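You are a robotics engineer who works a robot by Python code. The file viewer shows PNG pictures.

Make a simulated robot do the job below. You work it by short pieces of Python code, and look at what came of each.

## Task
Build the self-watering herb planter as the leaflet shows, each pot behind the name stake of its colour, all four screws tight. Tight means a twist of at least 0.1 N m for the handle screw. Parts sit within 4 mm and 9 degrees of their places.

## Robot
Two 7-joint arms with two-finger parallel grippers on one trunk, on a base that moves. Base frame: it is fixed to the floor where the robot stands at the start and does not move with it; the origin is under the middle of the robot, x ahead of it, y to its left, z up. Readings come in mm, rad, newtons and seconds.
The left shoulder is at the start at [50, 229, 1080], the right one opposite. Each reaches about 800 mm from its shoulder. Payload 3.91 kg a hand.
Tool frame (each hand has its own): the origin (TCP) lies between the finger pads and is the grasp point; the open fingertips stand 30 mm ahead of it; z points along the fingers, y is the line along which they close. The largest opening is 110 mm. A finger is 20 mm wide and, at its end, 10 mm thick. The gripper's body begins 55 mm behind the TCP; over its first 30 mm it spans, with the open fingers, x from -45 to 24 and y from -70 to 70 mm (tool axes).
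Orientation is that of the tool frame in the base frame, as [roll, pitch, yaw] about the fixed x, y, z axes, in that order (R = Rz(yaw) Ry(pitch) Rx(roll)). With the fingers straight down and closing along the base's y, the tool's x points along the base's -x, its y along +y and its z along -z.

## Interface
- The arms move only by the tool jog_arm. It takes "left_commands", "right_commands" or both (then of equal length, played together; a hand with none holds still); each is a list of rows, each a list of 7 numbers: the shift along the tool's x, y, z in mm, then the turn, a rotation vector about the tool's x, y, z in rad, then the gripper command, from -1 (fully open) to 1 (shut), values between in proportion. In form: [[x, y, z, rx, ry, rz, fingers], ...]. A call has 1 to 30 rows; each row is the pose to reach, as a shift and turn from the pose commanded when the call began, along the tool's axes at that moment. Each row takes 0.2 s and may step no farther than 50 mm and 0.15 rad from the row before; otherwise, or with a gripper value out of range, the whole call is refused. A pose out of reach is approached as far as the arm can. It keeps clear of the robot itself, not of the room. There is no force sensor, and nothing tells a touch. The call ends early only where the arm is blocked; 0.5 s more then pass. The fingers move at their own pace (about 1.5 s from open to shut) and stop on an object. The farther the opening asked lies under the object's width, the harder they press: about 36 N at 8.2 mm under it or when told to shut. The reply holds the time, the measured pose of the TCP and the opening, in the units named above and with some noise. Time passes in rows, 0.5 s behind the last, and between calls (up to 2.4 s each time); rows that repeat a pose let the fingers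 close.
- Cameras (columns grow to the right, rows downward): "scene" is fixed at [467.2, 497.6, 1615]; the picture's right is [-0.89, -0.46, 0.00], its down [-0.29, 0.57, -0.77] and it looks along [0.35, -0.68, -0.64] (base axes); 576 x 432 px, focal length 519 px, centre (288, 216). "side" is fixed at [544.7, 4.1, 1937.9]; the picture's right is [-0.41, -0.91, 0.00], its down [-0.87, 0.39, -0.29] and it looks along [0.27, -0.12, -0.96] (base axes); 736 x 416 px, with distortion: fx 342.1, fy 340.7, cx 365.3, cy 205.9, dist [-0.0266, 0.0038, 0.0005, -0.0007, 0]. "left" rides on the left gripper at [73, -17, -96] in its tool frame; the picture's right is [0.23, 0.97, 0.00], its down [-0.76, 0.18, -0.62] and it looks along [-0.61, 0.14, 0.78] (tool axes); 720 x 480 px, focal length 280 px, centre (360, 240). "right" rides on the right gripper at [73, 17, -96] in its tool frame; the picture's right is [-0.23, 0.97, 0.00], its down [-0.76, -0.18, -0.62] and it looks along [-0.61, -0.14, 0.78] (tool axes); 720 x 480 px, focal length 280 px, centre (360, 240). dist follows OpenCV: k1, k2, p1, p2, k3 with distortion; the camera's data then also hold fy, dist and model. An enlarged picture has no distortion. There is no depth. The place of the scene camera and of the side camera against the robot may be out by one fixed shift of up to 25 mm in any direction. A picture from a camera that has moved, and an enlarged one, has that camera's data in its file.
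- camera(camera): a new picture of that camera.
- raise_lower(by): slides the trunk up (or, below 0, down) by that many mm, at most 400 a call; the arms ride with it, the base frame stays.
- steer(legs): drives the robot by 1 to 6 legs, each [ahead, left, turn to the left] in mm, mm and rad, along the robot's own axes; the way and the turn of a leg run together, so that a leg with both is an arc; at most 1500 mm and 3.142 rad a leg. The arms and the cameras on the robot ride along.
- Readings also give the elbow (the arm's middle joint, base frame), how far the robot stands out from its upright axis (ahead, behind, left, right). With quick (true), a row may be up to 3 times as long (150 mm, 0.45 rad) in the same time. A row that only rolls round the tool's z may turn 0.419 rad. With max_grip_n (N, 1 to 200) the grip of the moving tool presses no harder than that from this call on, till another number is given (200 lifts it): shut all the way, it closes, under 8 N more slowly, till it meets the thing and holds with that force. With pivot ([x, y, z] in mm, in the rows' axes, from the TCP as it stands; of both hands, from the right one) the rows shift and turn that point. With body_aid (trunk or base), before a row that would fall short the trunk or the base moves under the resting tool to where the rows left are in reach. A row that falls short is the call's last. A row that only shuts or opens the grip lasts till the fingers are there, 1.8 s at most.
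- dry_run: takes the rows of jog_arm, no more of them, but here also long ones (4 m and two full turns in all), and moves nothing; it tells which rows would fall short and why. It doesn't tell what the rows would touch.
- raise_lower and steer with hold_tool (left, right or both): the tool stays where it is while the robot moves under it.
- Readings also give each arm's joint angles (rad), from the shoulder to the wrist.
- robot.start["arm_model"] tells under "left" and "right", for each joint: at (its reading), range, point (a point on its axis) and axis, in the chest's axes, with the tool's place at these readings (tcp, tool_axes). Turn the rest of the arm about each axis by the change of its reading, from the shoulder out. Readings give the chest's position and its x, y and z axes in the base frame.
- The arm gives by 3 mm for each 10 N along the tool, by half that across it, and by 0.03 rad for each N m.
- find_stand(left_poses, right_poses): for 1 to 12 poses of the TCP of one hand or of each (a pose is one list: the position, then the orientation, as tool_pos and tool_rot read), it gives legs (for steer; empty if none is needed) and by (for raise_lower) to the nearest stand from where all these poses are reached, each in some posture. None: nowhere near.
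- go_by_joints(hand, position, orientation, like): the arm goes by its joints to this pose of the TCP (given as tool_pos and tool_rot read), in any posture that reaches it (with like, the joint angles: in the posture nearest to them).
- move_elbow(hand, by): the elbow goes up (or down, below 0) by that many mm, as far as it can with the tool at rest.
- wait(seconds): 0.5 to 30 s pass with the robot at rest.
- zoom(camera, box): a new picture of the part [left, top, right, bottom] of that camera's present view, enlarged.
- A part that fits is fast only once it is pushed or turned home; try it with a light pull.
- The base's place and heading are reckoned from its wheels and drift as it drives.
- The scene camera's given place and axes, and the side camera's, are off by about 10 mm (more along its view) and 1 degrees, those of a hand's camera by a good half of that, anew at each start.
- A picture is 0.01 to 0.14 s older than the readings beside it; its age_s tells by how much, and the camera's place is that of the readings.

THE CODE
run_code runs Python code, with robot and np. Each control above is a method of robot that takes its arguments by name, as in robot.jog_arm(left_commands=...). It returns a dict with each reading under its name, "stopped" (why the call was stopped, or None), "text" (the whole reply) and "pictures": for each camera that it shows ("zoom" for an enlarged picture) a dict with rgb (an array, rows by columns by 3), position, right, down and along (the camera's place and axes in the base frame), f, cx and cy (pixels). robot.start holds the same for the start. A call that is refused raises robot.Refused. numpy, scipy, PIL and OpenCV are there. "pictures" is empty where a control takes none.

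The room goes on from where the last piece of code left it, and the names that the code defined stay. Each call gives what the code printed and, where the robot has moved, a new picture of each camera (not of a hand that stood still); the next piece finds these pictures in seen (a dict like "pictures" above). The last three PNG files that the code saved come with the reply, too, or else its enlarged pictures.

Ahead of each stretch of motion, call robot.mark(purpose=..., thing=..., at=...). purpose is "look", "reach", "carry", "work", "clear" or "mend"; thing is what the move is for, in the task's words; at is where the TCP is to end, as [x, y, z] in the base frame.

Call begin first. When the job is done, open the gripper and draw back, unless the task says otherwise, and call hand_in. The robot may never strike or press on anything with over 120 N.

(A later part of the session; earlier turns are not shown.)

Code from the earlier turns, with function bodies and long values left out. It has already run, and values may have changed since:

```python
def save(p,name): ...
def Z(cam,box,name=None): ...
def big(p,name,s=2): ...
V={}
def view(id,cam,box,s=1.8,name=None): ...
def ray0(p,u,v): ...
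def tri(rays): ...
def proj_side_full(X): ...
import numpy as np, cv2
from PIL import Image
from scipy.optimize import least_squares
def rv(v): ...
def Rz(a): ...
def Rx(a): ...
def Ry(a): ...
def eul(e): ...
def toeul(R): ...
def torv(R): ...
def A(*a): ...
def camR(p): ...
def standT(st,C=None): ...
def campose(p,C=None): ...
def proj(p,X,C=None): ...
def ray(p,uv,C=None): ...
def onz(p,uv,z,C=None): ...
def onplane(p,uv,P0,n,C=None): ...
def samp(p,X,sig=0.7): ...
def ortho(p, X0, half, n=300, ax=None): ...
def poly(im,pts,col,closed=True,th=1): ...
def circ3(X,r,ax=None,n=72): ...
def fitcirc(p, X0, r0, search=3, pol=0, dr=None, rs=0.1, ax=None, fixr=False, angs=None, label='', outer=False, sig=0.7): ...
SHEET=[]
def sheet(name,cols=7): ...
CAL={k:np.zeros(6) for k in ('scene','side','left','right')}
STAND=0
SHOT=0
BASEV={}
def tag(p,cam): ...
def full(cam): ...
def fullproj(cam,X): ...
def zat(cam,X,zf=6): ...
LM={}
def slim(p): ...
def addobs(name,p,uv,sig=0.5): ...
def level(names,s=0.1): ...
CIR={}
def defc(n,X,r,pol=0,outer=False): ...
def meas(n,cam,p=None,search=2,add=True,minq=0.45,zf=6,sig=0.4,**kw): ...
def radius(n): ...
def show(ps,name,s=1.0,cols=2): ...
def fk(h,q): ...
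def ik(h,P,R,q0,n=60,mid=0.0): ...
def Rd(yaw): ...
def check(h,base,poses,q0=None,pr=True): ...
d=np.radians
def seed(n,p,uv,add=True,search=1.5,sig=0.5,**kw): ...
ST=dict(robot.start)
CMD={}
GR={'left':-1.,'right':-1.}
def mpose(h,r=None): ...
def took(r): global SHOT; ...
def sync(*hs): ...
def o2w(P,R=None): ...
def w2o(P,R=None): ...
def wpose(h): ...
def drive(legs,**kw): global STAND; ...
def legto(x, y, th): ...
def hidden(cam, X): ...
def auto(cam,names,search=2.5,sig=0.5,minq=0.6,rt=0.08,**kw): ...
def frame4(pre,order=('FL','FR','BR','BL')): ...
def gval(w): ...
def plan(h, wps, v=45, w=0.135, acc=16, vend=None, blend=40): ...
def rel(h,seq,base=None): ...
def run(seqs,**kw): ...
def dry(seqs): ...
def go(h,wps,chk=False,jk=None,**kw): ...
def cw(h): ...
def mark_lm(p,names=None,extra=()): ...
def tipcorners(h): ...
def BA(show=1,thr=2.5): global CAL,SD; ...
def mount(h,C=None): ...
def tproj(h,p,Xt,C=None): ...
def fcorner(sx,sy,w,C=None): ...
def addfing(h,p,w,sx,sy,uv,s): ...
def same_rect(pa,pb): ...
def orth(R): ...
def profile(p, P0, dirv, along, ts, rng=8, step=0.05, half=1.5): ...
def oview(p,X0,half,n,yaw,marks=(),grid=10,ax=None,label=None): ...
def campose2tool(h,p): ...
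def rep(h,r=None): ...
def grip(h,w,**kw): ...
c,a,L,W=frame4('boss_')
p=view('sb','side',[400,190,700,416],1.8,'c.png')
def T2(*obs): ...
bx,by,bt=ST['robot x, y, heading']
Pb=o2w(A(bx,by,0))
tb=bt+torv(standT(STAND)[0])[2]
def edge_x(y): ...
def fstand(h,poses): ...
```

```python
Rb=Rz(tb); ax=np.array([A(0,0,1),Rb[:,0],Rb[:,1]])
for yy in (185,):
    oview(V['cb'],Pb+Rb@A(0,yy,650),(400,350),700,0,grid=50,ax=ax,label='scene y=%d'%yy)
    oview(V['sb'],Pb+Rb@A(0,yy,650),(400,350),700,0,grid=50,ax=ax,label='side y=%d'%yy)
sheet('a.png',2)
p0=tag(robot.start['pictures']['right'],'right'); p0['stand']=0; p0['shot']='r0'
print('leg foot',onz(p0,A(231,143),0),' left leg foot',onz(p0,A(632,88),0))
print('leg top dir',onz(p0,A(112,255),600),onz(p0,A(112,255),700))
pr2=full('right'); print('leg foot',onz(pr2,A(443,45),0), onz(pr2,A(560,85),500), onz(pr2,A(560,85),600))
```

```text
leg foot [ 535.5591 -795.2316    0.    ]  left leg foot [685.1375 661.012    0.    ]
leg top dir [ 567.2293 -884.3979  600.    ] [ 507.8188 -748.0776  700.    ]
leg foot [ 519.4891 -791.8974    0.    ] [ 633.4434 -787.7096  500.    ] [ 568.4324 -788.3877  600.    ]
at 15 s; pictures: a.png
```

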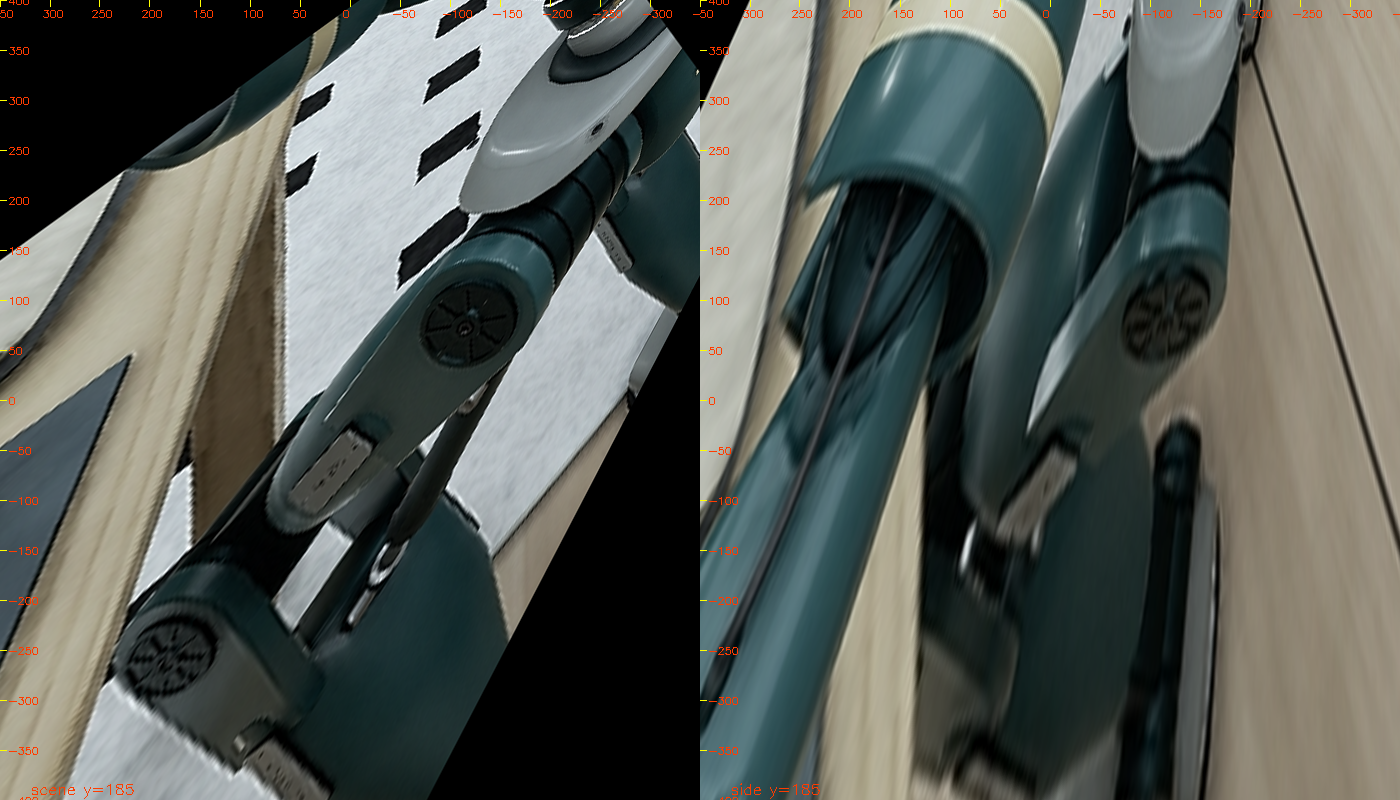

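```python
def Rt(yaw,tilt=0): return Rd(yaw)@Ry(tilt)   # tilt>0: fingers lean to the camera side (+x), wrist away from the camera side
print(Rt(0,0.3)[:,2])
TK=lambda u,v,z=0: c+Rz(a)@A(u,v,z)
def tl(yaw,deg): return Rt(d(yaw),d(-deg))   # wrist leans toward the camera side
poses=[('spacer',(800,-278,840),tl(0,20)),('stud',TK(-58,36,0),tl(0,20)),('studhi',TK(-58,36,110),tl(0,20)),
('deck',(952,-146,810),tl(-6,10)),('deckhi',(952,-146,950),tl(-6,10)),('deckput',TK(18,12,20),tl(-3,10)),('deckputhi',TK(18,12,100),tl(-3,10)),
('hA',(798,-210,820),tl(0,15)),('hL',TK(-153,0,55),tl(-3,15)),('hLhi',TK(-153,0,110),tl(-3,15)),('hB',(727,-326,820),tl(-6,0)),('hR',TK(153,0,55),tl(-3,0)),
('scr4',(620,-55,815),tl(84,12)),('scr1',(728,-66,815),tl(84,12)),('BL',TK(-153,46,50),tl(-3,12)),('BLhi',TK(-153,46,100),tl(-3,12)),('BR',TK(153,46,50),tl(-3,12)),('FL',TK(-153,-46,50),tl(-3,0)),('FR',TK(153,-46,50),tl(-3,0)),
('drv',(822,-45,800),tl(84,20))]
o=check('right',(385,-430,d(39),1080),poses)
```

```text
[-0.2955  0.     -0.9553]
spacer     err   0.0 margin 0.45 [ 1.59  0.61 -1.81  2.06 -1.95  1.56 -0.97] elbow [ 876. -536. 1081.]
stud       err   0.0 margin 0.71 [ 1.61  1.04 -1.85  1.14 -1.71  1.12 -2.3 ] elbow [ 865. -668. 1081.]
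studhi     err   0.0 margin 0.64 [ 1.82  1.05 -1.8   1.14 -1.7   1.36 -2.36] elbow [ 861. -673. 1117.]
deck       err   0.0 margin 0.63 [ 1.52  0.23 -1.8   0.92 -1.64  1.34 -1.64] elbow [ 839. -425. 1061.]
deckhi     err   0.0 margin 0.45 [ 1.75  0.25 -1.74  0.95 -1.53  1.56 -1.67] elbow [ 838. -432. 1131.]
deckput    err   0.0 margin 0.58 [ 1.68  1.21 -1.84  1.18 -1.59  1.3  -2.42] elbow [ 846. -716. 1089.]
deckputhi  err   0.0 margin 0.51 [ 1.84  1.2  -1.79  1.17 -1.61  1.5  -2.45] elbow [ 844. -716. 1110.]
hA         err   0.0 margin 0.58 [ 1.6   0.42 -1.85  1.78 -1.83  1.43 -1.05] elbow [ 862. -477. 1084.]
hL         err   0.0 margin 0.68 [ 1.71  0.83 -1.84  1.07 -1.63  1.33 -2.15] elbow [ 876. -604. 1106.]
hLhi       err   0.0 margin 0.57 [ 1.8   0.82 -1.82  1.05 -1.61  1.43 -2.18] elbow [ 874. -603. 1128.]
hB         err   0.0 margin 0.28 [ 1.62  0.73 -1.89  2.23 -1.72  1.32 -0.85] elbow [ 879. -574. 1086.]
hR         err   0.0 margin 0.22 [ 1.8   1.38 -1.85  1.01 -1.5   1.55 -2.78] elbow [ 818. -761. 1093.]
scr4       err   0.0 margin 0.31 [ 1.44 -0.09 -1.68  1.41 -1.82  1.3  -2.38] elbow [ 774. -347. 1039.]
scr1       err   0.0 margin 0.37 [ 1.52  0.08 -1.75  1.34 -1.69  1.19 -2.63] elbow [ 813. -387. 1059.]
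BL         err   0.0 margin 0.54 [ 1.62  0.63 -1.75  0.58 -1.55  1.36 -2.45] elbow [ 877. -542. 1090.]
BLhi       err   0.0 margin 0.51 [ 1.71  0.62 -1.75  0.55 -1.56  1.45 -2.48] elbow [ 875. -538. 1112.]
BR         err   0.0 margin 0.20 [ 1.73  1.35 -1.8   0.96 -1.57  1.33 -2.8 ] elbow [ 823. -754. 1089.]
FL         err   0.0 margin 0.51 [ 1.68  0.83 -1.78  1.05 -1.44  1.5  -2.2 ] elbow [ 877. -602. 1101.]
FR         err   0.0 margin 0.36 [ 1.8   1.54 -1.8   1.31 -1.56  1.57 -2.64] elbow [ 785. -799. 1082.]
drv        err   0.0 margin 0.09 [ 1.52  0.13 -1.85  1.12 -1.58  0.95 -2.91] elbow [ 822. -399. 1059.]
at 15 s; pictures: none, as the robot has not moved
```

```python
def lean(yaw,deg): return Rt(d(yaw),d(deg))   # wrist leans away from the camera side
def baseT():
    bx,by,bt=ST['robot x, y, heading']; return o2w(A(bx,by,0)), bt+torv(standT(STAND)[0])[2]
def rob(P,R):
    Pb,tb=baseT(); return Pb+Rz(tb)@A(*P), Rz(tb)@R
def plan(h,wps,v=45,w=0.145,_plan=plan,**kw): return _plan(h,wps,v=v,w=w,**kw)
sl=plan('left',[rob((230,400,1010),Rd(d(-10)))+(gval(60),)],v=26)
sr=plan('right',[rob((383,-186,990),Rt(d(-110),d(6)))+(gval(40),),rob((418,-143,985),Rt(d(-219),d(12)))])
print(len(sl),len(sr))
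if dry({'left':sl}) and dry({'right':sr}):
    robot.mark(purpose='reach',thing='overflow tube (grey spacer)',at=[800,-278,837])
    run({'left':sl,'right':sr})
    drive([legto(385,-430,d(39))])
```

```text
9 29
dry: every row is in reach
dry: right hand would fall short: row 24, 25, 26, 27, 28, 29, 30 (row 24: joint 6, 7 at its end (1 is at the shoulder); short by 2.0 mm and 1.885 rad; another posture of the arm reaches the last pose; with body_aid the robot looks for a place from which the rows are in reach)
at 15 s; pictures: scene, side
```

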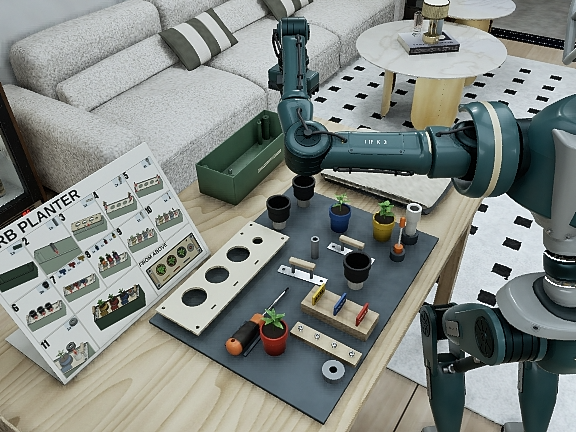

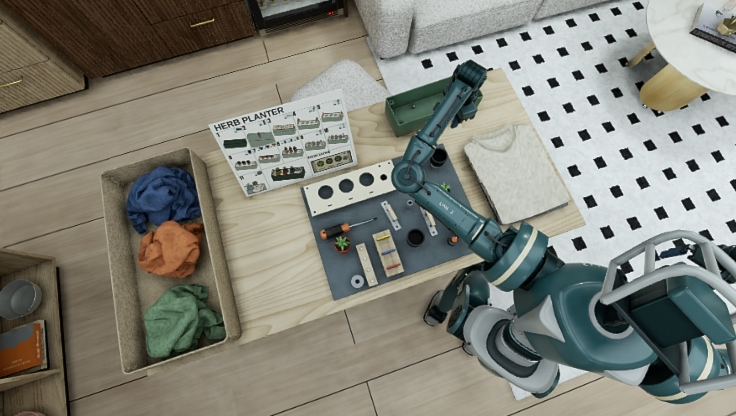

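```python
def rel(h,seq,base=None):
    P0,R0=base or CMD[h]; out=[]; prev=np.zeros(3)
    for P,R,g in seq:
        r=torv(R0.T@R); n=np.linalg.norm(r)
        if n>1e-6:
            r=min([r*(n+2*np.pi*k)/n for k in(-1,0,1)],key=lambda x:np.linalg.norm(x-prev))
        prev=r; out.append([float(v) for v in np.r_[R0.T@(P-P0),r,g]])
    return out
sl=plan('left',[rob((230,400,1010),Rd(d(-10)))+(gval(60),)],v=22)
sr=plan('right',[rob((383,-186,990),Rt(d(-110),d(6)))+(gval(40),),rob((418,-143,985),Rt(d(-219),d(12)))])
rr=np.array(rel('right',sr)); print(np.linalg.norm(np.diff(rr[:,3:6],axis=0),axis=1).round(3))
if dry({'left':sl}) and dry({'right':sr}):
    robot.mark(purpose='reach',thing='overflow tube (grey spacer)',at=[800,-278,837])
    run({'left':sl,'right':sr})
    drive([legto(385,-430,d(39))])
```

```text
[0.099 0.139 0.142 0.142 0.142 0.142 0.142 0.142 0.142 0.142 0.142 0.142 0.142 0.142 0.142 0.142 0.142 0.142 0.142 0.143 0.143 0.143 0.143 0.143 0.143 0.138 0.095 0.045]
dry: every row is in reach
dry: every row is in reach
left at [ 757.8 -454.6 1010.8] meas-cmd [-1.4  2.3  0.8] [ 0.0017  0.0013 -0.0031] cam [0.  0.8 0.7] [ 0.0017  0.0016 -0.0002] open 59.6 q [ 1.87  1.8  -1.31  2.34  1.92 -2.    0.44] chest z 1079.0 t 21.4
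right at [ 377.5 -888.9  985.9] meas-cmd [-0.6 -1.9  0.9] [-0.0012  0.0027 -0.0089] cam [-0.6 -0.4  0.6] [ 0.0003  0.0037 -0.0057] open 40.1 q [ 1.78  0.67 -1.51  1.98 -1.53  1.77  1.98] chest z 1079.0 t 21.4
STOPPED stopped in leg 1: the robot was blocked (the scanner: something stands in the base's way); the commanded pose is now the measured one
clock: 29.2
left_tool_pos: [511.0, -0.9, 1010.4]
left_tool_rot: [-3.14, -0.001, -3.11]
left_opening: 59.6
left_joint angles: [1.869, 1.796, -1.312, 2.337, 1.925, -2.005, 0.435]
left_elbow: [258.1, 88.0, 1070.5]
right_tool_pos: [811.0, -493.5, 985.5]
right_tool_rot: [3.14, -0.211, -0.479]
right_opening: 40.1
right_joint angles: [1.782, 0.67, -1.508, 1.977, -1.536, 1.772, 1.981]
right_elbow: [741.3, -774.0, 1133.3]
trunk travel left (down, up): [-298.0, 205.0]
robot x, y, heading: [368.9, -438.1, 0.208]
stands out: [470.0, 295.0, 598.0, 465.0]
chest position: [367.5, -436.9, 1078.0]
chest axes: [[0.9783, 0.2073, 0.0], [-0.2073, 0.9783, 0.0], [0.0, 0.0, 1.0]]
stopped in leg 1: the robot was blocked (the scanner: something stands in the base's way); the commanded pose is now the measured one
at 29 s; pictures: scene, right, left, side
```

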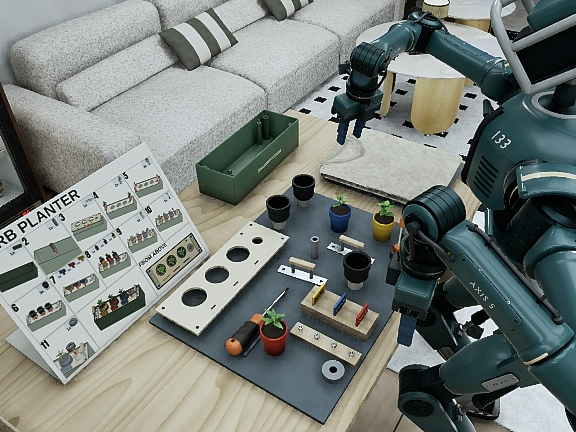

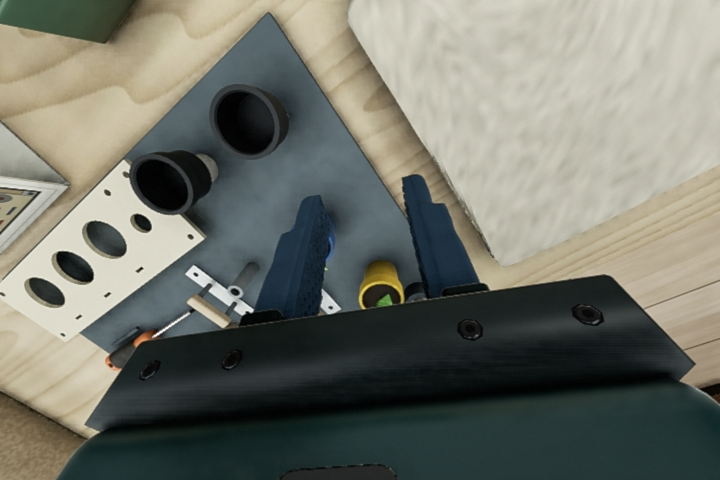

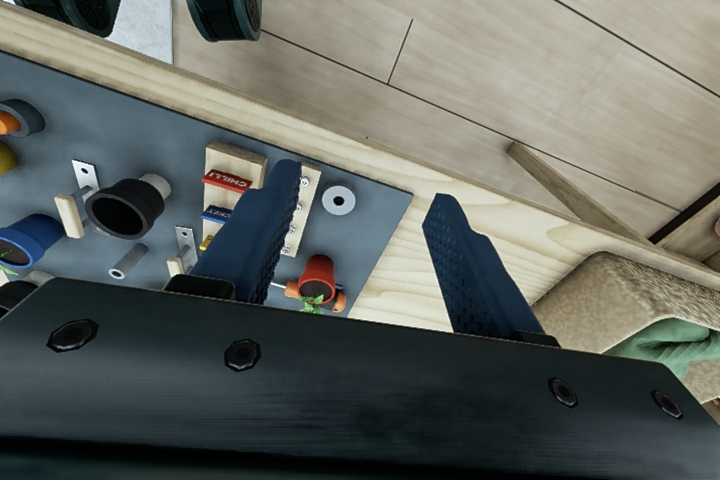

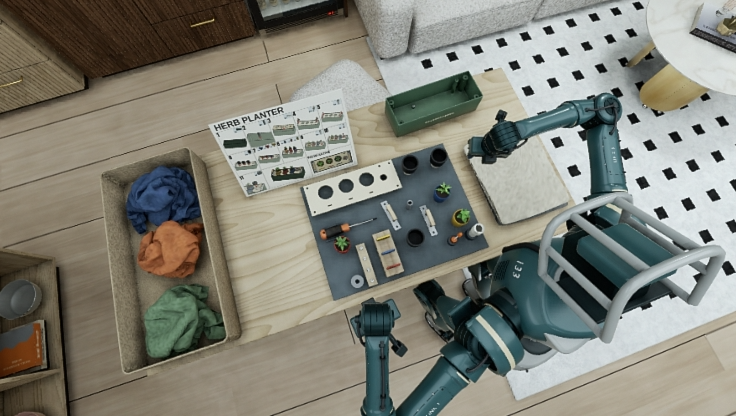

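```python
o=auto('right',['deck_1','deck_2','deck_3','deck_tube'],search=20,minq=0.3,add=False) if 0 else None
pr=tag(robot.zoom(camera='right',box=[0,150,270,330])['pictures']['zoom'],'right')
pl=tag(robot.zoom(camera='left',box=[60,120,390,340])['pictures']['zoom'],'left')
names=[n for n in CIR if n in LM]
mark_lm(pr,names); mark_lm(pl,names); sheet('a.png')
```

```text
at 29 s; pictures: a.png
```

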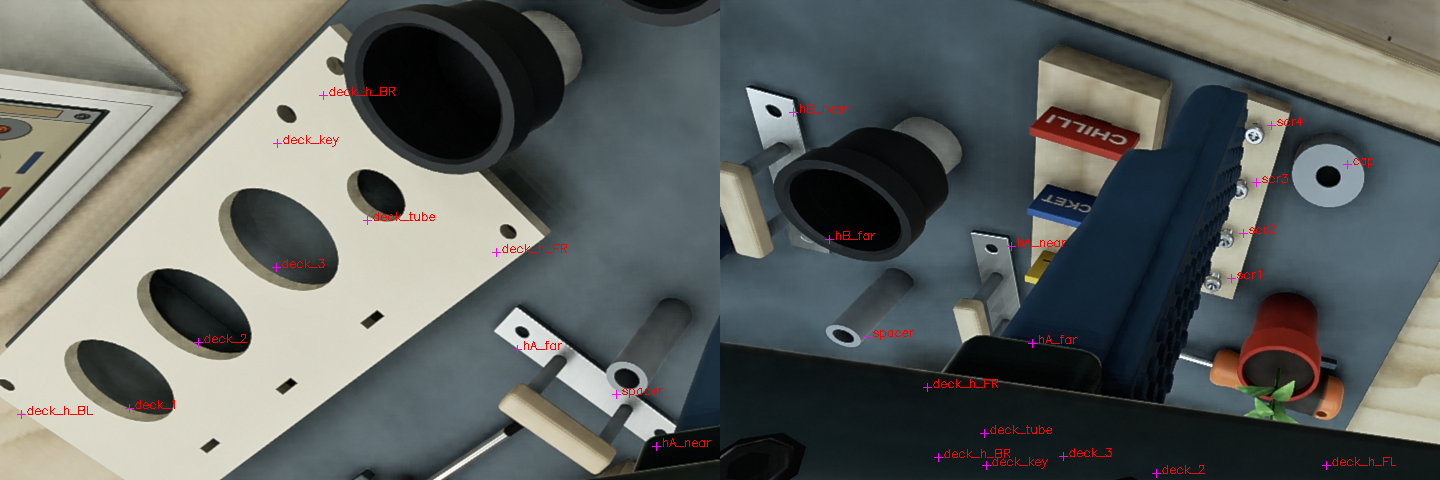

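```python
def relock(pairs):
    # rough fix of the present stand from hand-picked points: (name, picture, uv)
    k='st%d'%STAND; x0=CAL[k].copy()
    def f(x):
        C=dict(CAL); C[k]=x0+A(x[0],x[1],0,0,0,x[2])
        return np.r_[np.concatenate([(onz(p,A(*uv),LM[n][2],C)-LM[n])[:2] for n,p,uv in pairs]),x[2]/0.1]
    s=least_squares(f,np.zeros(3)); CAL[k]=x0+A(s.x[0],s.x[1],0,0,0,s.x[2]); print('relock',s.x,np.round(s.fun,1))
relock([('deck_key',pr,(286,114)),('deck_h_FR',pr,(508,231)),('hA_far',pr,(522,331)),('spacer',pr,(627,378)),('cap',pl,(608,176)),('hB_near',pl,(54,110)),('spacer',pl,(123,335)),('hA_near',pl,(272,248))])
o=auto('right',['deck_key','deck_h_FR','hA_far','spacer','deck_tube','deck_h_BL','deck_h_FL'],search=3.5)
o=auto('left',['cap','hB_near','spacer','hA_near','scr4'],search=3.5)
BA(2)
o=auto('right',['deck_1','deck_2','deck_3'],search=0,dr=1.2)
BA(2); sheet('a.png',8)
c,a,L,W=frame4('boss_'); print('tank',c,np.degrees(a),L,W)
```

```text
relock [1.2205 2.563  0.0235] [ 0.3  0.4 -0.   0.6  0.9  1.1 -0.2  1.2  0.8 -0.4 -1.1 -0.4 -0.7 -1.7 -0.  -0.9  0.2]
right ok: {'deck_key': [0.1, 0.3], 'deck_h_FR': [-0.3, 0.9], 'hA_far': [0.3, 1.6], 'deck_tube': [0.1, 0.7]}
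left ok: {'cap': [1.3, -0.2], 'hB_near': [-0.4, -0.6]}
BA obs 145 cost 39.1 rms 0.26 outl []
scene [-23.7   13.6    2.85] [ 0.0009 -0.0127  0.0136] sd [1.9 1.6 2.2] [0.0013 0.0019 0.0019]
side [ -3.11  -2.22 -10.66] [-0.0016 -0.0013 -0.0001] sd [2.8 2.2 2.2] [0.0021 0.0022 0.0024]
left [-3.35  1.18 14.82] [0.0058 0.0023 0.0008] sd [0.2 0.5 0.9] [0.0019 0.0016 0.0015]
right [-1.41 -0.98  0.14] [-0.0037 -0.0039  0.0017] sd [0.4 0.7 1. ] [0.0027 0.002  0.0021]
fing [-0.38  0.3  -0.24] [0. 0. 0.] sd [0.1 0.2 0.7] [0.6 1.  1. ]
st3 [ 3.15 -9.17  0.01] [ 0.     -0.     -0.0028] sd [1.4 1.3 0.6] [0.0007 0.0007 0.002 ]
right ok: {'deck_1': [0.3, 0.1], 'deck_2': [0.2, 0.0], 'deck_3': [0.1, -0.0]}
BA obs 148 cost 39.5 rms 0.26 outl []
scene [-23.55  13.55   2.95] [ 0.0008 -0.0125  0.0138] sd [1.9 1.5 2.2] [0.0012 0.0019 0.0018]
side [ -3.07  -2.35 -10.68] [-0.0017 -0.0013  0.0001] sd [2.8 2.1 2.1] [0.0021 0.0022 0.0023]
left [-3.35  1.18 14.8 ] [0.0058 0.0022 0.0011] sd [0.2 0.5 0.9] [0.0018 0.0016 0.0015]
right [-1.49 -1.01  0.16] [-0.0039 -0.0035  0.0015] sd [0.4 0.6 1. ] [0.0022 0.0019 0.0018]
fing [-0.38  0.3  -0.24] [0. 0. 0.] sd [0.1 0.2 0.7] [0.6 1.  1. ]
st3 [ 3.3  -9.17  0.04] [ 0.     -0.     -0.0025] sd [1.4 1.3 0.6] [0.0007 0.0007 0.0019]
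tank [1115.6837 -534.6633  843.2808] -93.0158568554661 304.23260386516506 91.4997051257347
at 29 s; pictures: a.png
```

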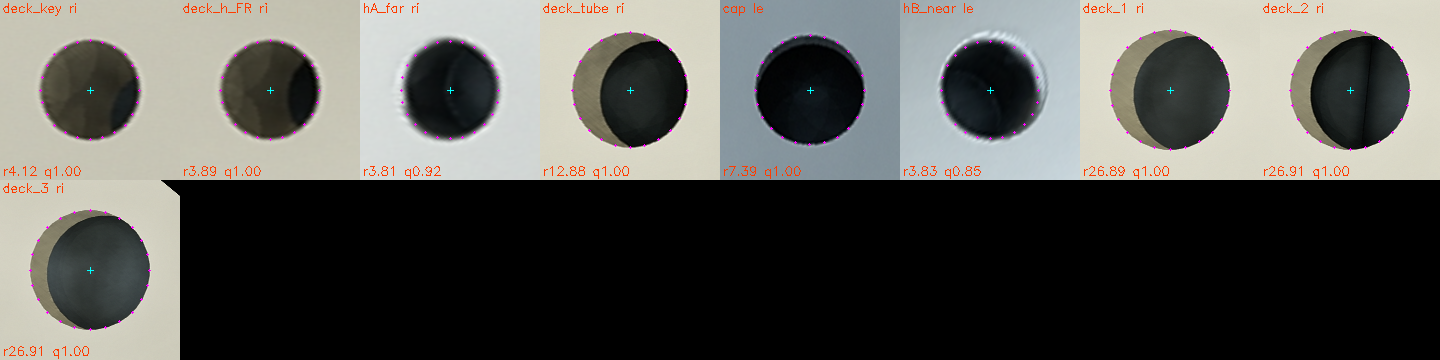

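```python
for k in ('deck_1','deck_2','deck_3'): CIR[k]['r']=26.8
CIR['deck_tube']['r']=12.75
def vax(dirv):
    dirv=np.asarray(dirv,float); dirv=dirv/np.linalg.norm(dirv); return np.array([A(0,0,1),dirv,np.cross(A(0,0,1),dirv)])
hA=(LM['hA_far']+LM['hA_near'])/2; dA=LM['hA_far']-LM['hA_near']; print(hA,np.linalg.norm(dA),np.degrees(np.arctan2(dA[1],dA[0])))
hB=(LM['hB_far']+LM['hB_near'])/2; dB=LM['hB_far']-LM['hB_near']; print(hB,np.linalg.norm(dB),np.degrees(np.arctan2(dB[1],dB[0])))
pA=zat('scene',hA+A(0,0,10),5); pAs=zat('side',hA+A(0,0,10),6)
oview(pA,hA+A(0,0,10),(40,65),720,0,ax=vax(dA),label='handle A, centre plane (z0=+10)')
aA=np.arctan2(dA[1],dA[0])
oview(pAs,hA+A(0,0,36),(45,25),250,aA,label='side z+36')
oview(pA,hA+A(0,0,36),(45,25),250,aA,label='scene z+36')
oview(pAs,hA,(65,25),170,aA,label='side z+0')
def sheetrow(name):
    h=max(i.shape[0] for i in SHEET); S=np.hstack([np.pad(i,((0,h-i.shape[0]),(0,4),(0,0))) for i in SHEET]); Image.fromarray(S).save(name); SHEET.clear()
sheetrow('a.png')
def sideview(cam,X,half,n,zf=6,dz=0,label=None,p=None,grid=5,marks=()):
    p=p or zat(cam,np.asarray(X)+A(0,0,dz),zf); o,_=campose(p); dv=np.asarray(X)-o
    oview(p,X+A(0,0,dz),half,n,0,ax=vax(A(-dv[1],dv[0],0)),label=label,grid=grid,marks=marks); return p
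sideview('scene',LM['scr2'],(20,12),300,8,-10,'scr2 z0=%.1f'%(LM['scr2'][2]-10))
sideview('scene',LM['spacer'],(45,20),220,6,-30,'spacer z0=%.1f'%(LM['spacer'][2]-30),grid=10)
sideview('scene',LM['stud'],(20,12),300,8,-5,'stud z0=%.1f'%(LM['stud'][2]-5))
sheetrow('b.png'); print(LM['spacer'],LM['stud'],LM['scr2'],LM['deck_1'],LM['cap'],LM['tube'])
```

```text
[ 796.291  -209.416   774.0299] 91.48801668858962 2.484262990740407
[ 725.2587 -321.3598  774.0408] 91.53161997746476 -4.6647350008115875
[ 797.6231 -278.17    825.9372] [1153.9117 -479.0178  782.6756] [692.5696 -62.9442 791.7687] [961.2494 -34.0017 798.1794] [635.5891 -10.6348 785.0503] [ 619.727  -430.3747  868.6916]
at 29 s; pictures: a.png, b.png
```

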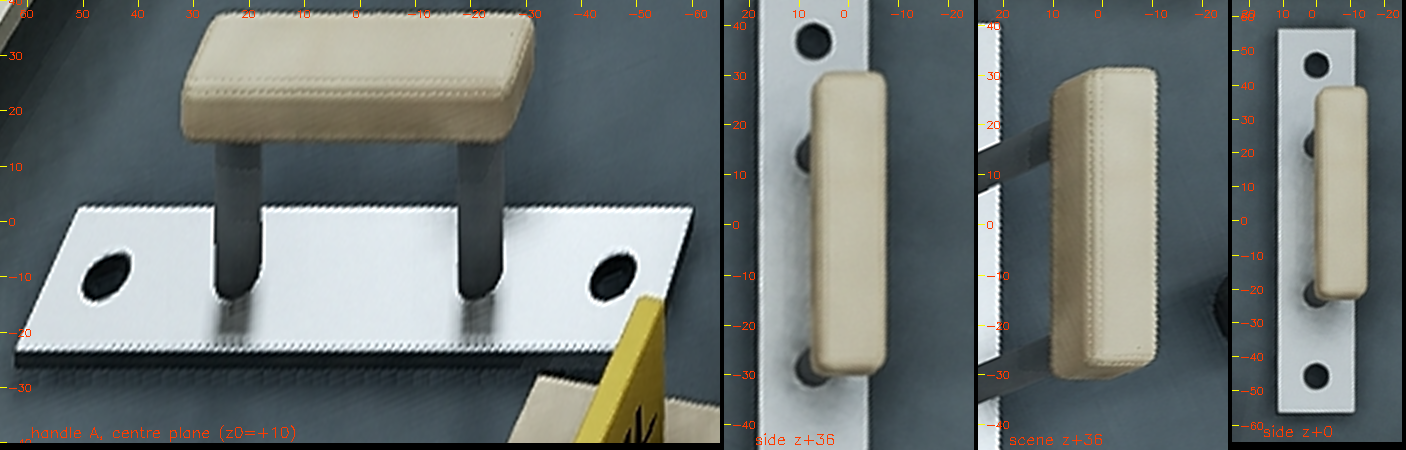

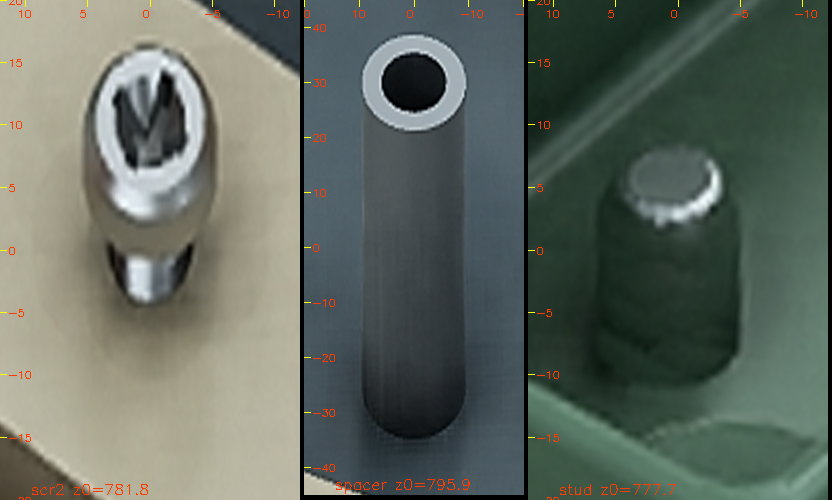

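```python
def legs_via(stands):
    Rs,ts=standT(STAND); x0,y0,t0=ST['robot x, y, heading']; out=[]
    for x,y,th in stands:
        P=w2o(A(x,y,800)); t1=th-torv(Rs)[2]; dt=(t1-t0+np.pi)%(2*np.pi)-np.pi
        dv=Rz(-t0-dt/2)@A(P[0]-x0,P[1]-y0,0); k=1 if abs(dt)<1e-6 else (dt/2)/np.sin(dt/2)
        out.append([dv[0]*k,dv[1]*k,dt]); x0,y0,t0=P[0],P[1],t0+dt
    return out
print(baseT()); lg=legs_via([(275,-470,d(22)),(280,-518,d(82)),(312,-518,d(82))]); print(np.round(lg,2))
robot.mark(purpose='reach',thing='overflow tube (grey spacer)',at=[798,-278,837])
r=drive(lg)
```

```text
(array([ 372.2191, -447.257 ,    0.0376]), np.float64(0.20553847893552157))
[[-99.74   6.49   0.18]
 [-36.39 -35.07   1.05]
 [  4.45 -31.69  -0.  ]]
clock: 33.5
left_tool_pos: [-47.2, -214.3, 1011.7]
left_tool_rot: [3.141, -0.004, -1.91]
left_opening: 59.6
left_joint angles: [1.869, 1.796, -1.312, 2.339, 1.925, -2.007, 0.435]
left_elbow: [-223.1, -420.3, 1067.1]
right_tool_pos: [520.9, -115.3, 984.0]
right_tool_rot: [3.141, -0.212, 0.72]
right_opening: 40.1
right_joint angles: [1.78, 0.67, -1.508, 1.977, -1.536, 1.772, 1.981]
right_elbow: [754.2, -279.2, 1133.1]
trunk travel left (down, up): [-298.0, 205.0]
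robot x, y, heading: [303.5, -508.0, 1.404]
stands out: [470.0, 295.0, 598.0, 466.0]
chest position: [307.8, -506.9, 1078.6]
chest axes: [[0.1623, 0.9867, -0.0001], [-0.9867, 0.1623, 0.0006], [0.0006, 0.0, 1.0]]
at 34 s; pictures: scene, right, left, side
```

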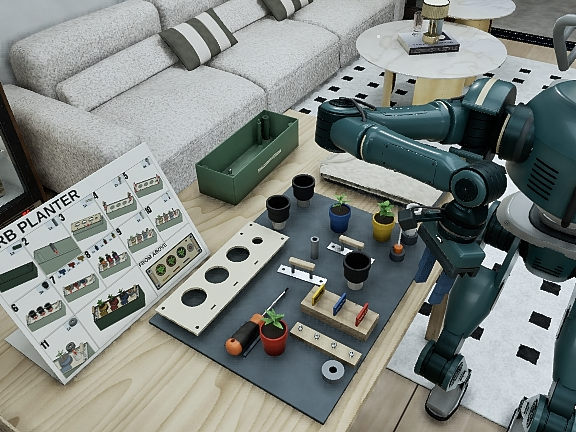

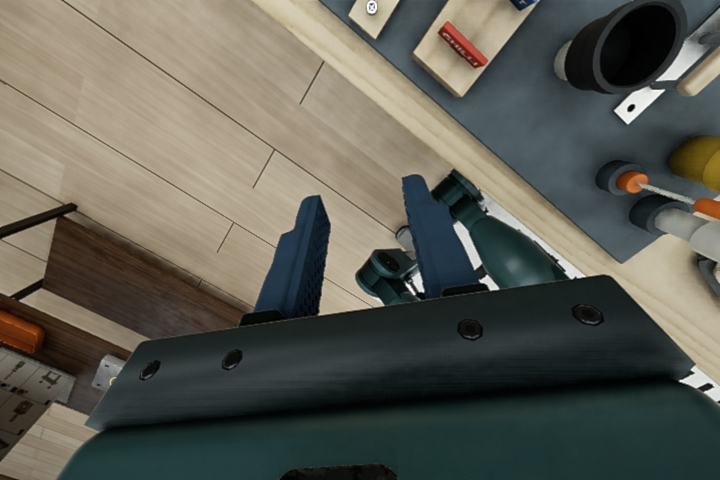

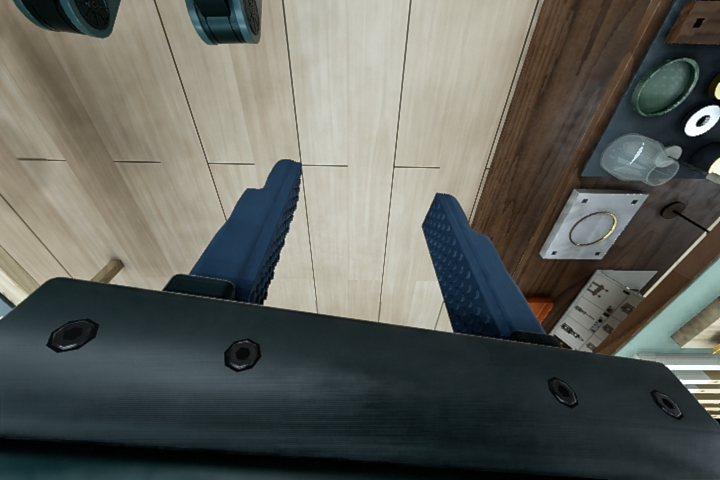

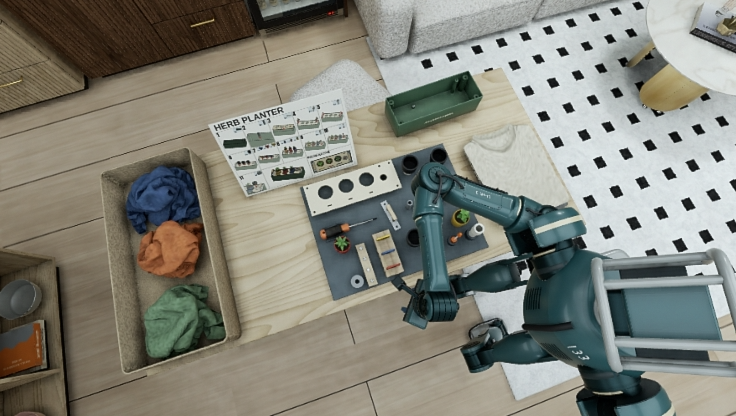

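```python
pr=full('right')
relock([('hB_near',pr,(631.5,107.5)),('scr4',pr,(372.5,7.5))])
o=auto('right',['hB_near','scr4'],search=2.5); BA(); SHEET.clear()
print(baseT())
SP=LM['spacer'].copy(); Rg=lean(-183,10)
def tcp_for(point,R,off): return np.asarray(point)-R@A(*off)   # TCP so that 'point' lies at tool offset 'off'
Pg=tcp_for(SP+A(0,0,-22),Rg,(0,0,30)); print(Pg)
r=go('right',[(Pg+A(0,0,95),Rg,gval(36))],chk=True)
```

```text
relock [0.9511 1.8067 0.0314] [ 0.  -0.2 -0.   0.2  0.3]
right ok: {'hB_near': [-0.5, -0.5], 'scr4': [0.0, 0.8]}
BA obs 150 cost 40.7 rms 0.26 outl []
(array([ 308.9607, -516.9178,   -0.3077]), np.float64(1.4358069533566162))
[ 792.2929 -277.9623  833.679 ]
dry: every row is in reach
right at [ 791.2 -278.   931.1] meas-cmd [-1.1 -0.   2.4] [0.0026 0.0014 0.0006] cam [-2.1  1.2  2.7] [ 0.0004 -0.0003  0.0018] open 35.8 q [ 1.64  1.71 -1.49  2.22 -1.65  1.77  1.97] chest z 1078.6 t 35.9
at 36 s; pictures: scene, right, side, 288_zoom.png, 289_zoom.png
```

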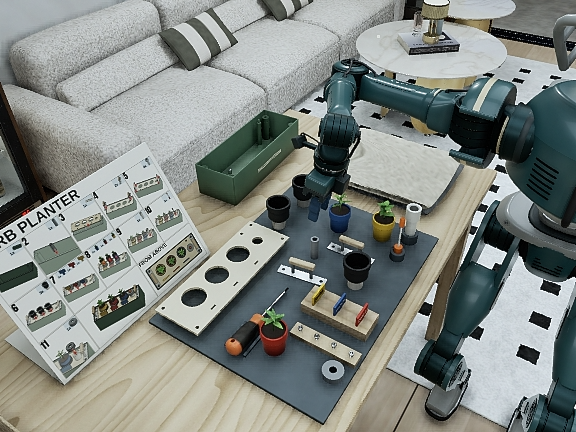

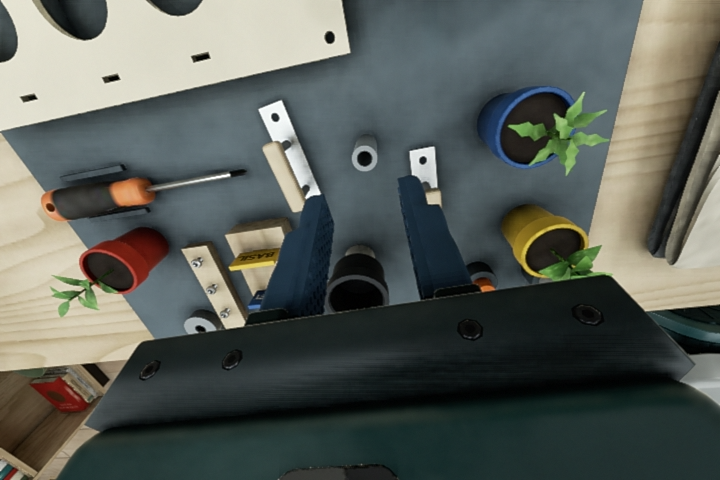

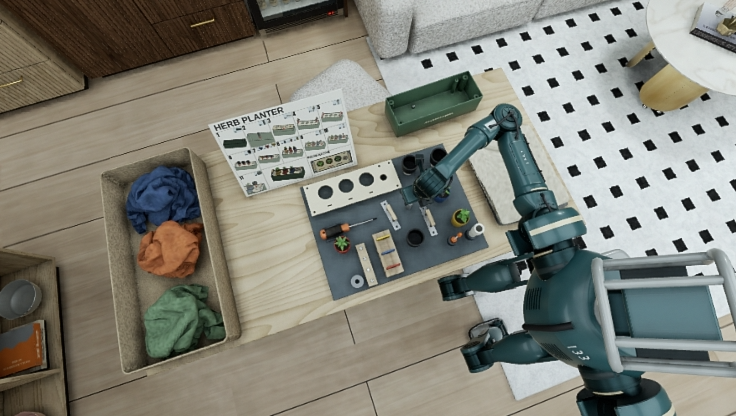

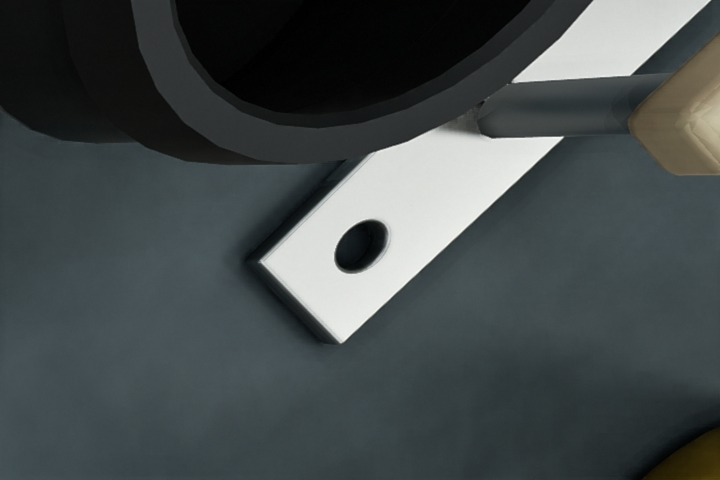

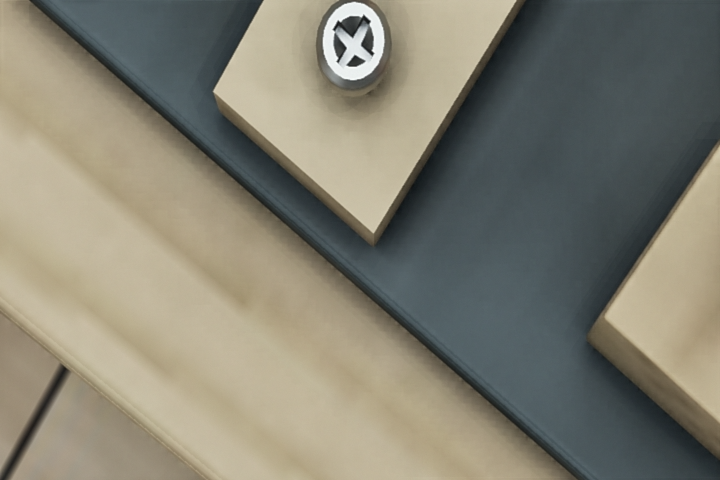

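```python
o=auto('right',['spacer','hA_far','hB_far','deck_h_FR','scr1'],search=3)
sheet('a.png')
BA()
def tw(h):
    p=BASEV.get(h)
    if p is None or p['shot']!='%s%d'%(h[0],SHOT): p=full(h)
    o,R=campose(p); om,Rm=mount(h); Rt_=R@Rm.T; return o-Rt_@om,Rt_
def tzoom(h,Xt,zf=6):
    o,R=mount(h); p0=dict(f=280.5,cx=360,cy=240); uv=tproj(h,p0,Xt); w=720/zf; hh=480/zf
    l=int(round(np.clip(uv[0]-w/2,0,720-w))); t=int(round(np.clip(uv[1]-hh/2,0,480-hh)))
    return tag(robot.zoom(camera=h,box=[l,t,int(round(l+w)),int(round(t+hh))])['pictures']['zoom'],h)
def mark_t(h,p,pts):
    im=p['rgb'].astype(np.uint8).copy()
    for n,X in pts:
        q=tproj(h,p,X); cv2.drawMarker(im,(int(q[0]),int(q[1])),(255,0,255),0,9,1); cv2.putText(im,n,(int(q[0])+5,int(q[1])),0,0.4,(255,0,0),1)
    SHEET.append(im)
w=ST['right_opening']
fa=tzoom('right',A(0,-w/2,28)); fb=tzoom('right',A(0,w/2,28))
pts=[('%+d%+d'%(sx,sy),fcorner(sx,sy,w)) for sx in(1,-1) for sy in(1,-1)]
mark_t('right',fa,pts); mark_t('right',fb,pts); sheet('b.png')
print(BASEV['right']['f'],BASEV['left']['f'])
```

```text
right ok: {'spacer': [3.0, 1.5], 'hA_far': [2.7, 1.4], 'hB_far': [3.0, 1.6], 'deck_h_FR': [2.6, 1.6], 'scr1': [2.9, 1.2]}
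BA obs 155 cost 46.3 rms 0.26 outl []
280.5 280.5
at 36 s; pictures: a.png, b.png
```

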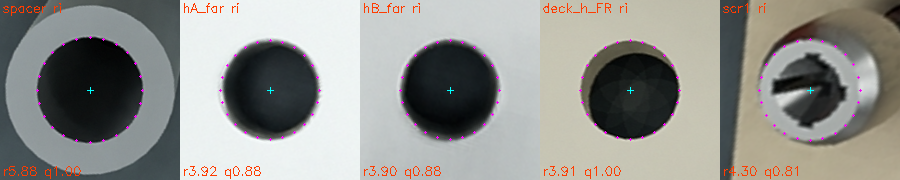

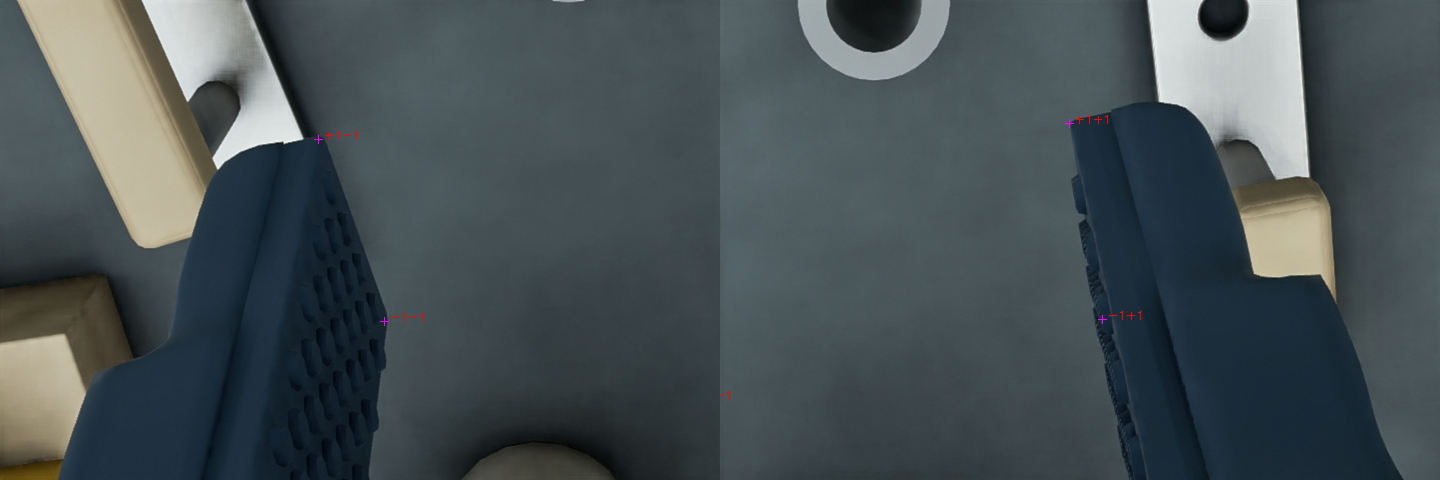

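```python
addfing('right',fa,w,1,-1,(325,137),3); addfing('right',fa,w,-1,-1,(388,320),4); addfing('right',fb,w,1,1,(350,121),3)
BA(2)
BIAS={h:(np.zeros(3),np.eye(3)) for h in('left','right')}
def setbias(h,rot=True):
    P,R=tw(h); Pc,Rc=cw(h); BIAS[h]=(P-Pc,R@Rc.T if rot else BIAS[h][1]); print('bias',np.round(P-Pc,2),np.round(torv(R@Rc.T),4))
def mv(h,wps,**kw):
    b,Rb_=BIAS[h]
    return go(h,[(np.asarray(w_[0],float)-b,None if w_[1] is None else Rb_.T@w_[1])+tuple(w_[2:]) for w_ in wps],**kw)
def mk(purpose,thing,P): robot.mark(purpose=purpose,thing=thing,at=[float(round(v,1)) for v in w2o(P)])
setbias('right')
SP=LM['spacer'].copy(); Pg=tcp_for(SP+A(0,0,-11),Rg,(0,0,19)); print(SP,Pg)
mk('reach','overflow tube (grey spacer)',Pg)
mv('right',[(Pg,Rg)],v=30,vend=(25,14))
o=auto('right',['spacer','hA_far','hB_far','deck_h_FR'],search=2); BA(); setbias('right'); print(tw('right')[0]-Pg)
P,R=tw('right'); print('spacer in tool',R.T@(LM['spacer']-P))
sheet('a.png')
```

```text
BA obs 155 cost 48.9 rms 0.26 outl []
scene [-23.99  13.98   3.45] [ 0.0006 -0.0131  0.0127] sd [1.8 1.4 2. ] [0.0011 0.0018 0.0017]
side [-2.16 -2.15 -9.67] [-0.0025 -0.0012 -0.0011] sd [2.5 2.  1.9] [0.0018 0.002  0.0022]
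left [-3.36  1.19 15.04] [0.0065 0.0025 0.0004] sd [0.2 0.5 0.8] [0.0017 0.0015 0.0014]
right [-1.63 -0.86  0.41] [-0.0028 -0.0033 -0.0001] sd [0.3 0.5 0.9] [0.0017 0.0015 0.0016]
fing [-0.37  0.21 -0.16] [0. 0. 0.] sd [0.1 0.2 0.7] [0.6 1.  1. ]
st4 [ 4.14 -9.57 -0.27] [-0.     0.     0.031] sd [1.6 1.4 0.6] [0.0007 0.0007 0.0023]
bias [-3.11  0.62  3.  ] [0.0001 0.0002 0.0021]
[ 798.0798 -278.101   825.5387] [ 794.785  -277.9283  833.2501]
right at [ 797.7 -280.9  833.7] meas-cmd [-0.2 -2.3  3.4] [ 0.0005 -0.0013  0.0045] cam [-1.8 -0.7  3.9] [-0.0003 -0.0016  0.0029] open 35.8 q [ 1.5   1.71 -1.71  2.19 -1.85  1.47  2.  ] chest z 1076.6 t 37.5
right ok: {'spacer': [1.5, 0.2], 'hA_far': [1.5, 0.1], 'deck_h_FR': [1.4, 0.1]}
BA obs 158 cost 51.4 rms 0.26 outl []
bias [-2.67 -0.86  4.04] [-0.0007 -0.0014  0.0034]
[ 0.1204 -1.5704  1.0217]
spacer in tool [ 1.7388 -1.5282  9.3491]
at 37 s; pictures: scene, right, side, a.png
```

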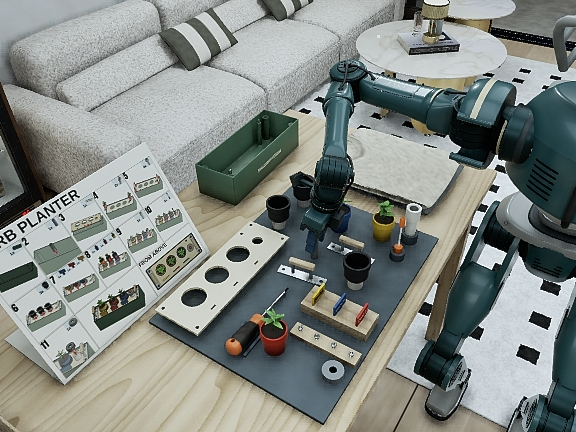

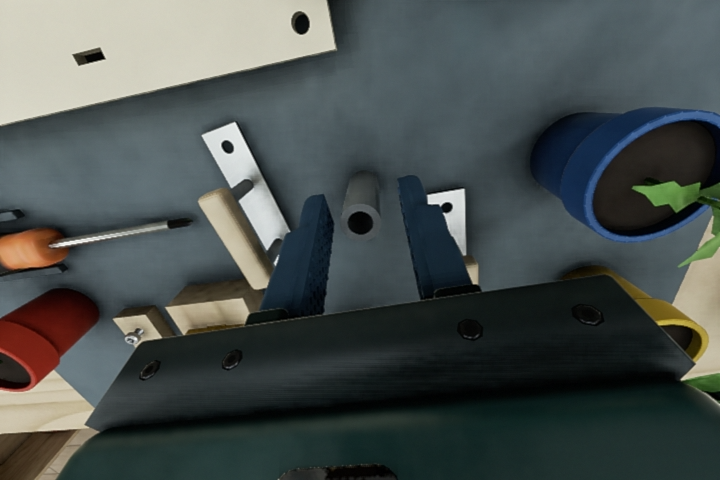

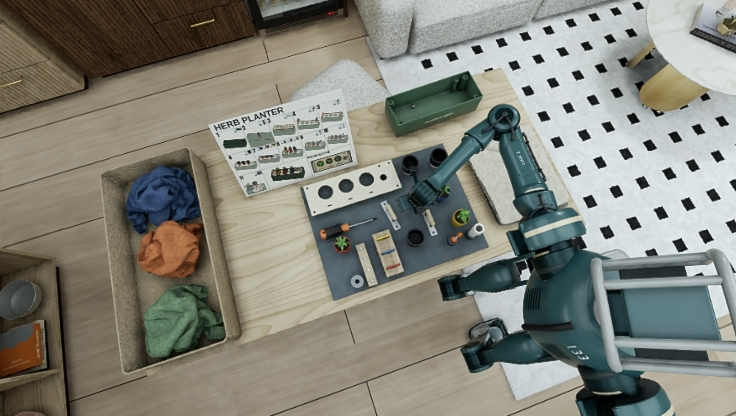

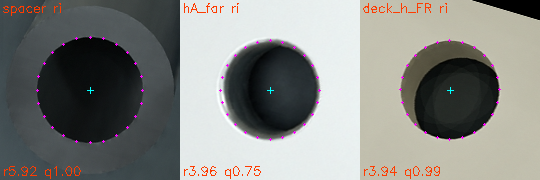

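```python
def nudge(h,dP,g=None,n=1,dR=None,**kw):
    P,R=CMD[h]; Rs=standT(STAND)[0]; dP=Rs.T@np.asarray(dP,float); g=GR[h] if g is None else g
    dR=np.zeros(3) if dR is None else Rs.T@np.asarray(dR,float)
    return [(P+dP*k/n,rv(dR*k/n)@R,g) for k in range(1,n+1)]
s=nudge('right',(0,1.55,0),g=gval(28)); s.append((s[-1][0],s[-1][1],1.0))
run({'right':s})
def forget(*names):
    for n in names: GONE.add(n)
GONE=set(); forget('spacer')
o=auto('right',['hA_far','deck_h_FR'],search=2); BA(); setbias('right'); print(tw('right')[0]-Pg)
P,R=tw('right')
f=fitcirc(zat('right',LM['spacer'],4),LM['spacer'],5.9,search=2,pol=1,label='held'); print(f['c']-LM['spacer'],f['r'],R.T@(f['c']-P))
sheet('a.png')
```

```text
right at [ 796.7 -277.3  832.3] meas-cmd [-0.9 -0.2  2. ] [ 0.0005 -0.0013  0.0045] cam [-1.3 -0.4  3.5] [-0.0008 -0.0018  0.0046] open 17.5 q [ 1.5   1.7  -1.71  2.18 -1.85  1.47  2.  ] chest z 1076.6 t 38.1
right ok: {'hA_far': [0.9, -0.3], 'deck_h_FR': [0.8, -0.1]}
BA obs 160 cost 52.7 rms 0.26 outl []
bias [-1.92 -0.37  3.82] [-0.0005 -0.0016  0.0043]
[0.7579 0.3831 0.8364]
[0.6191 0.5552 0.    ] 5.922980071867198 [ 1.949  -0.0454  9.3256]
at 38 s; pictures: scene, right, side, a.png
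```

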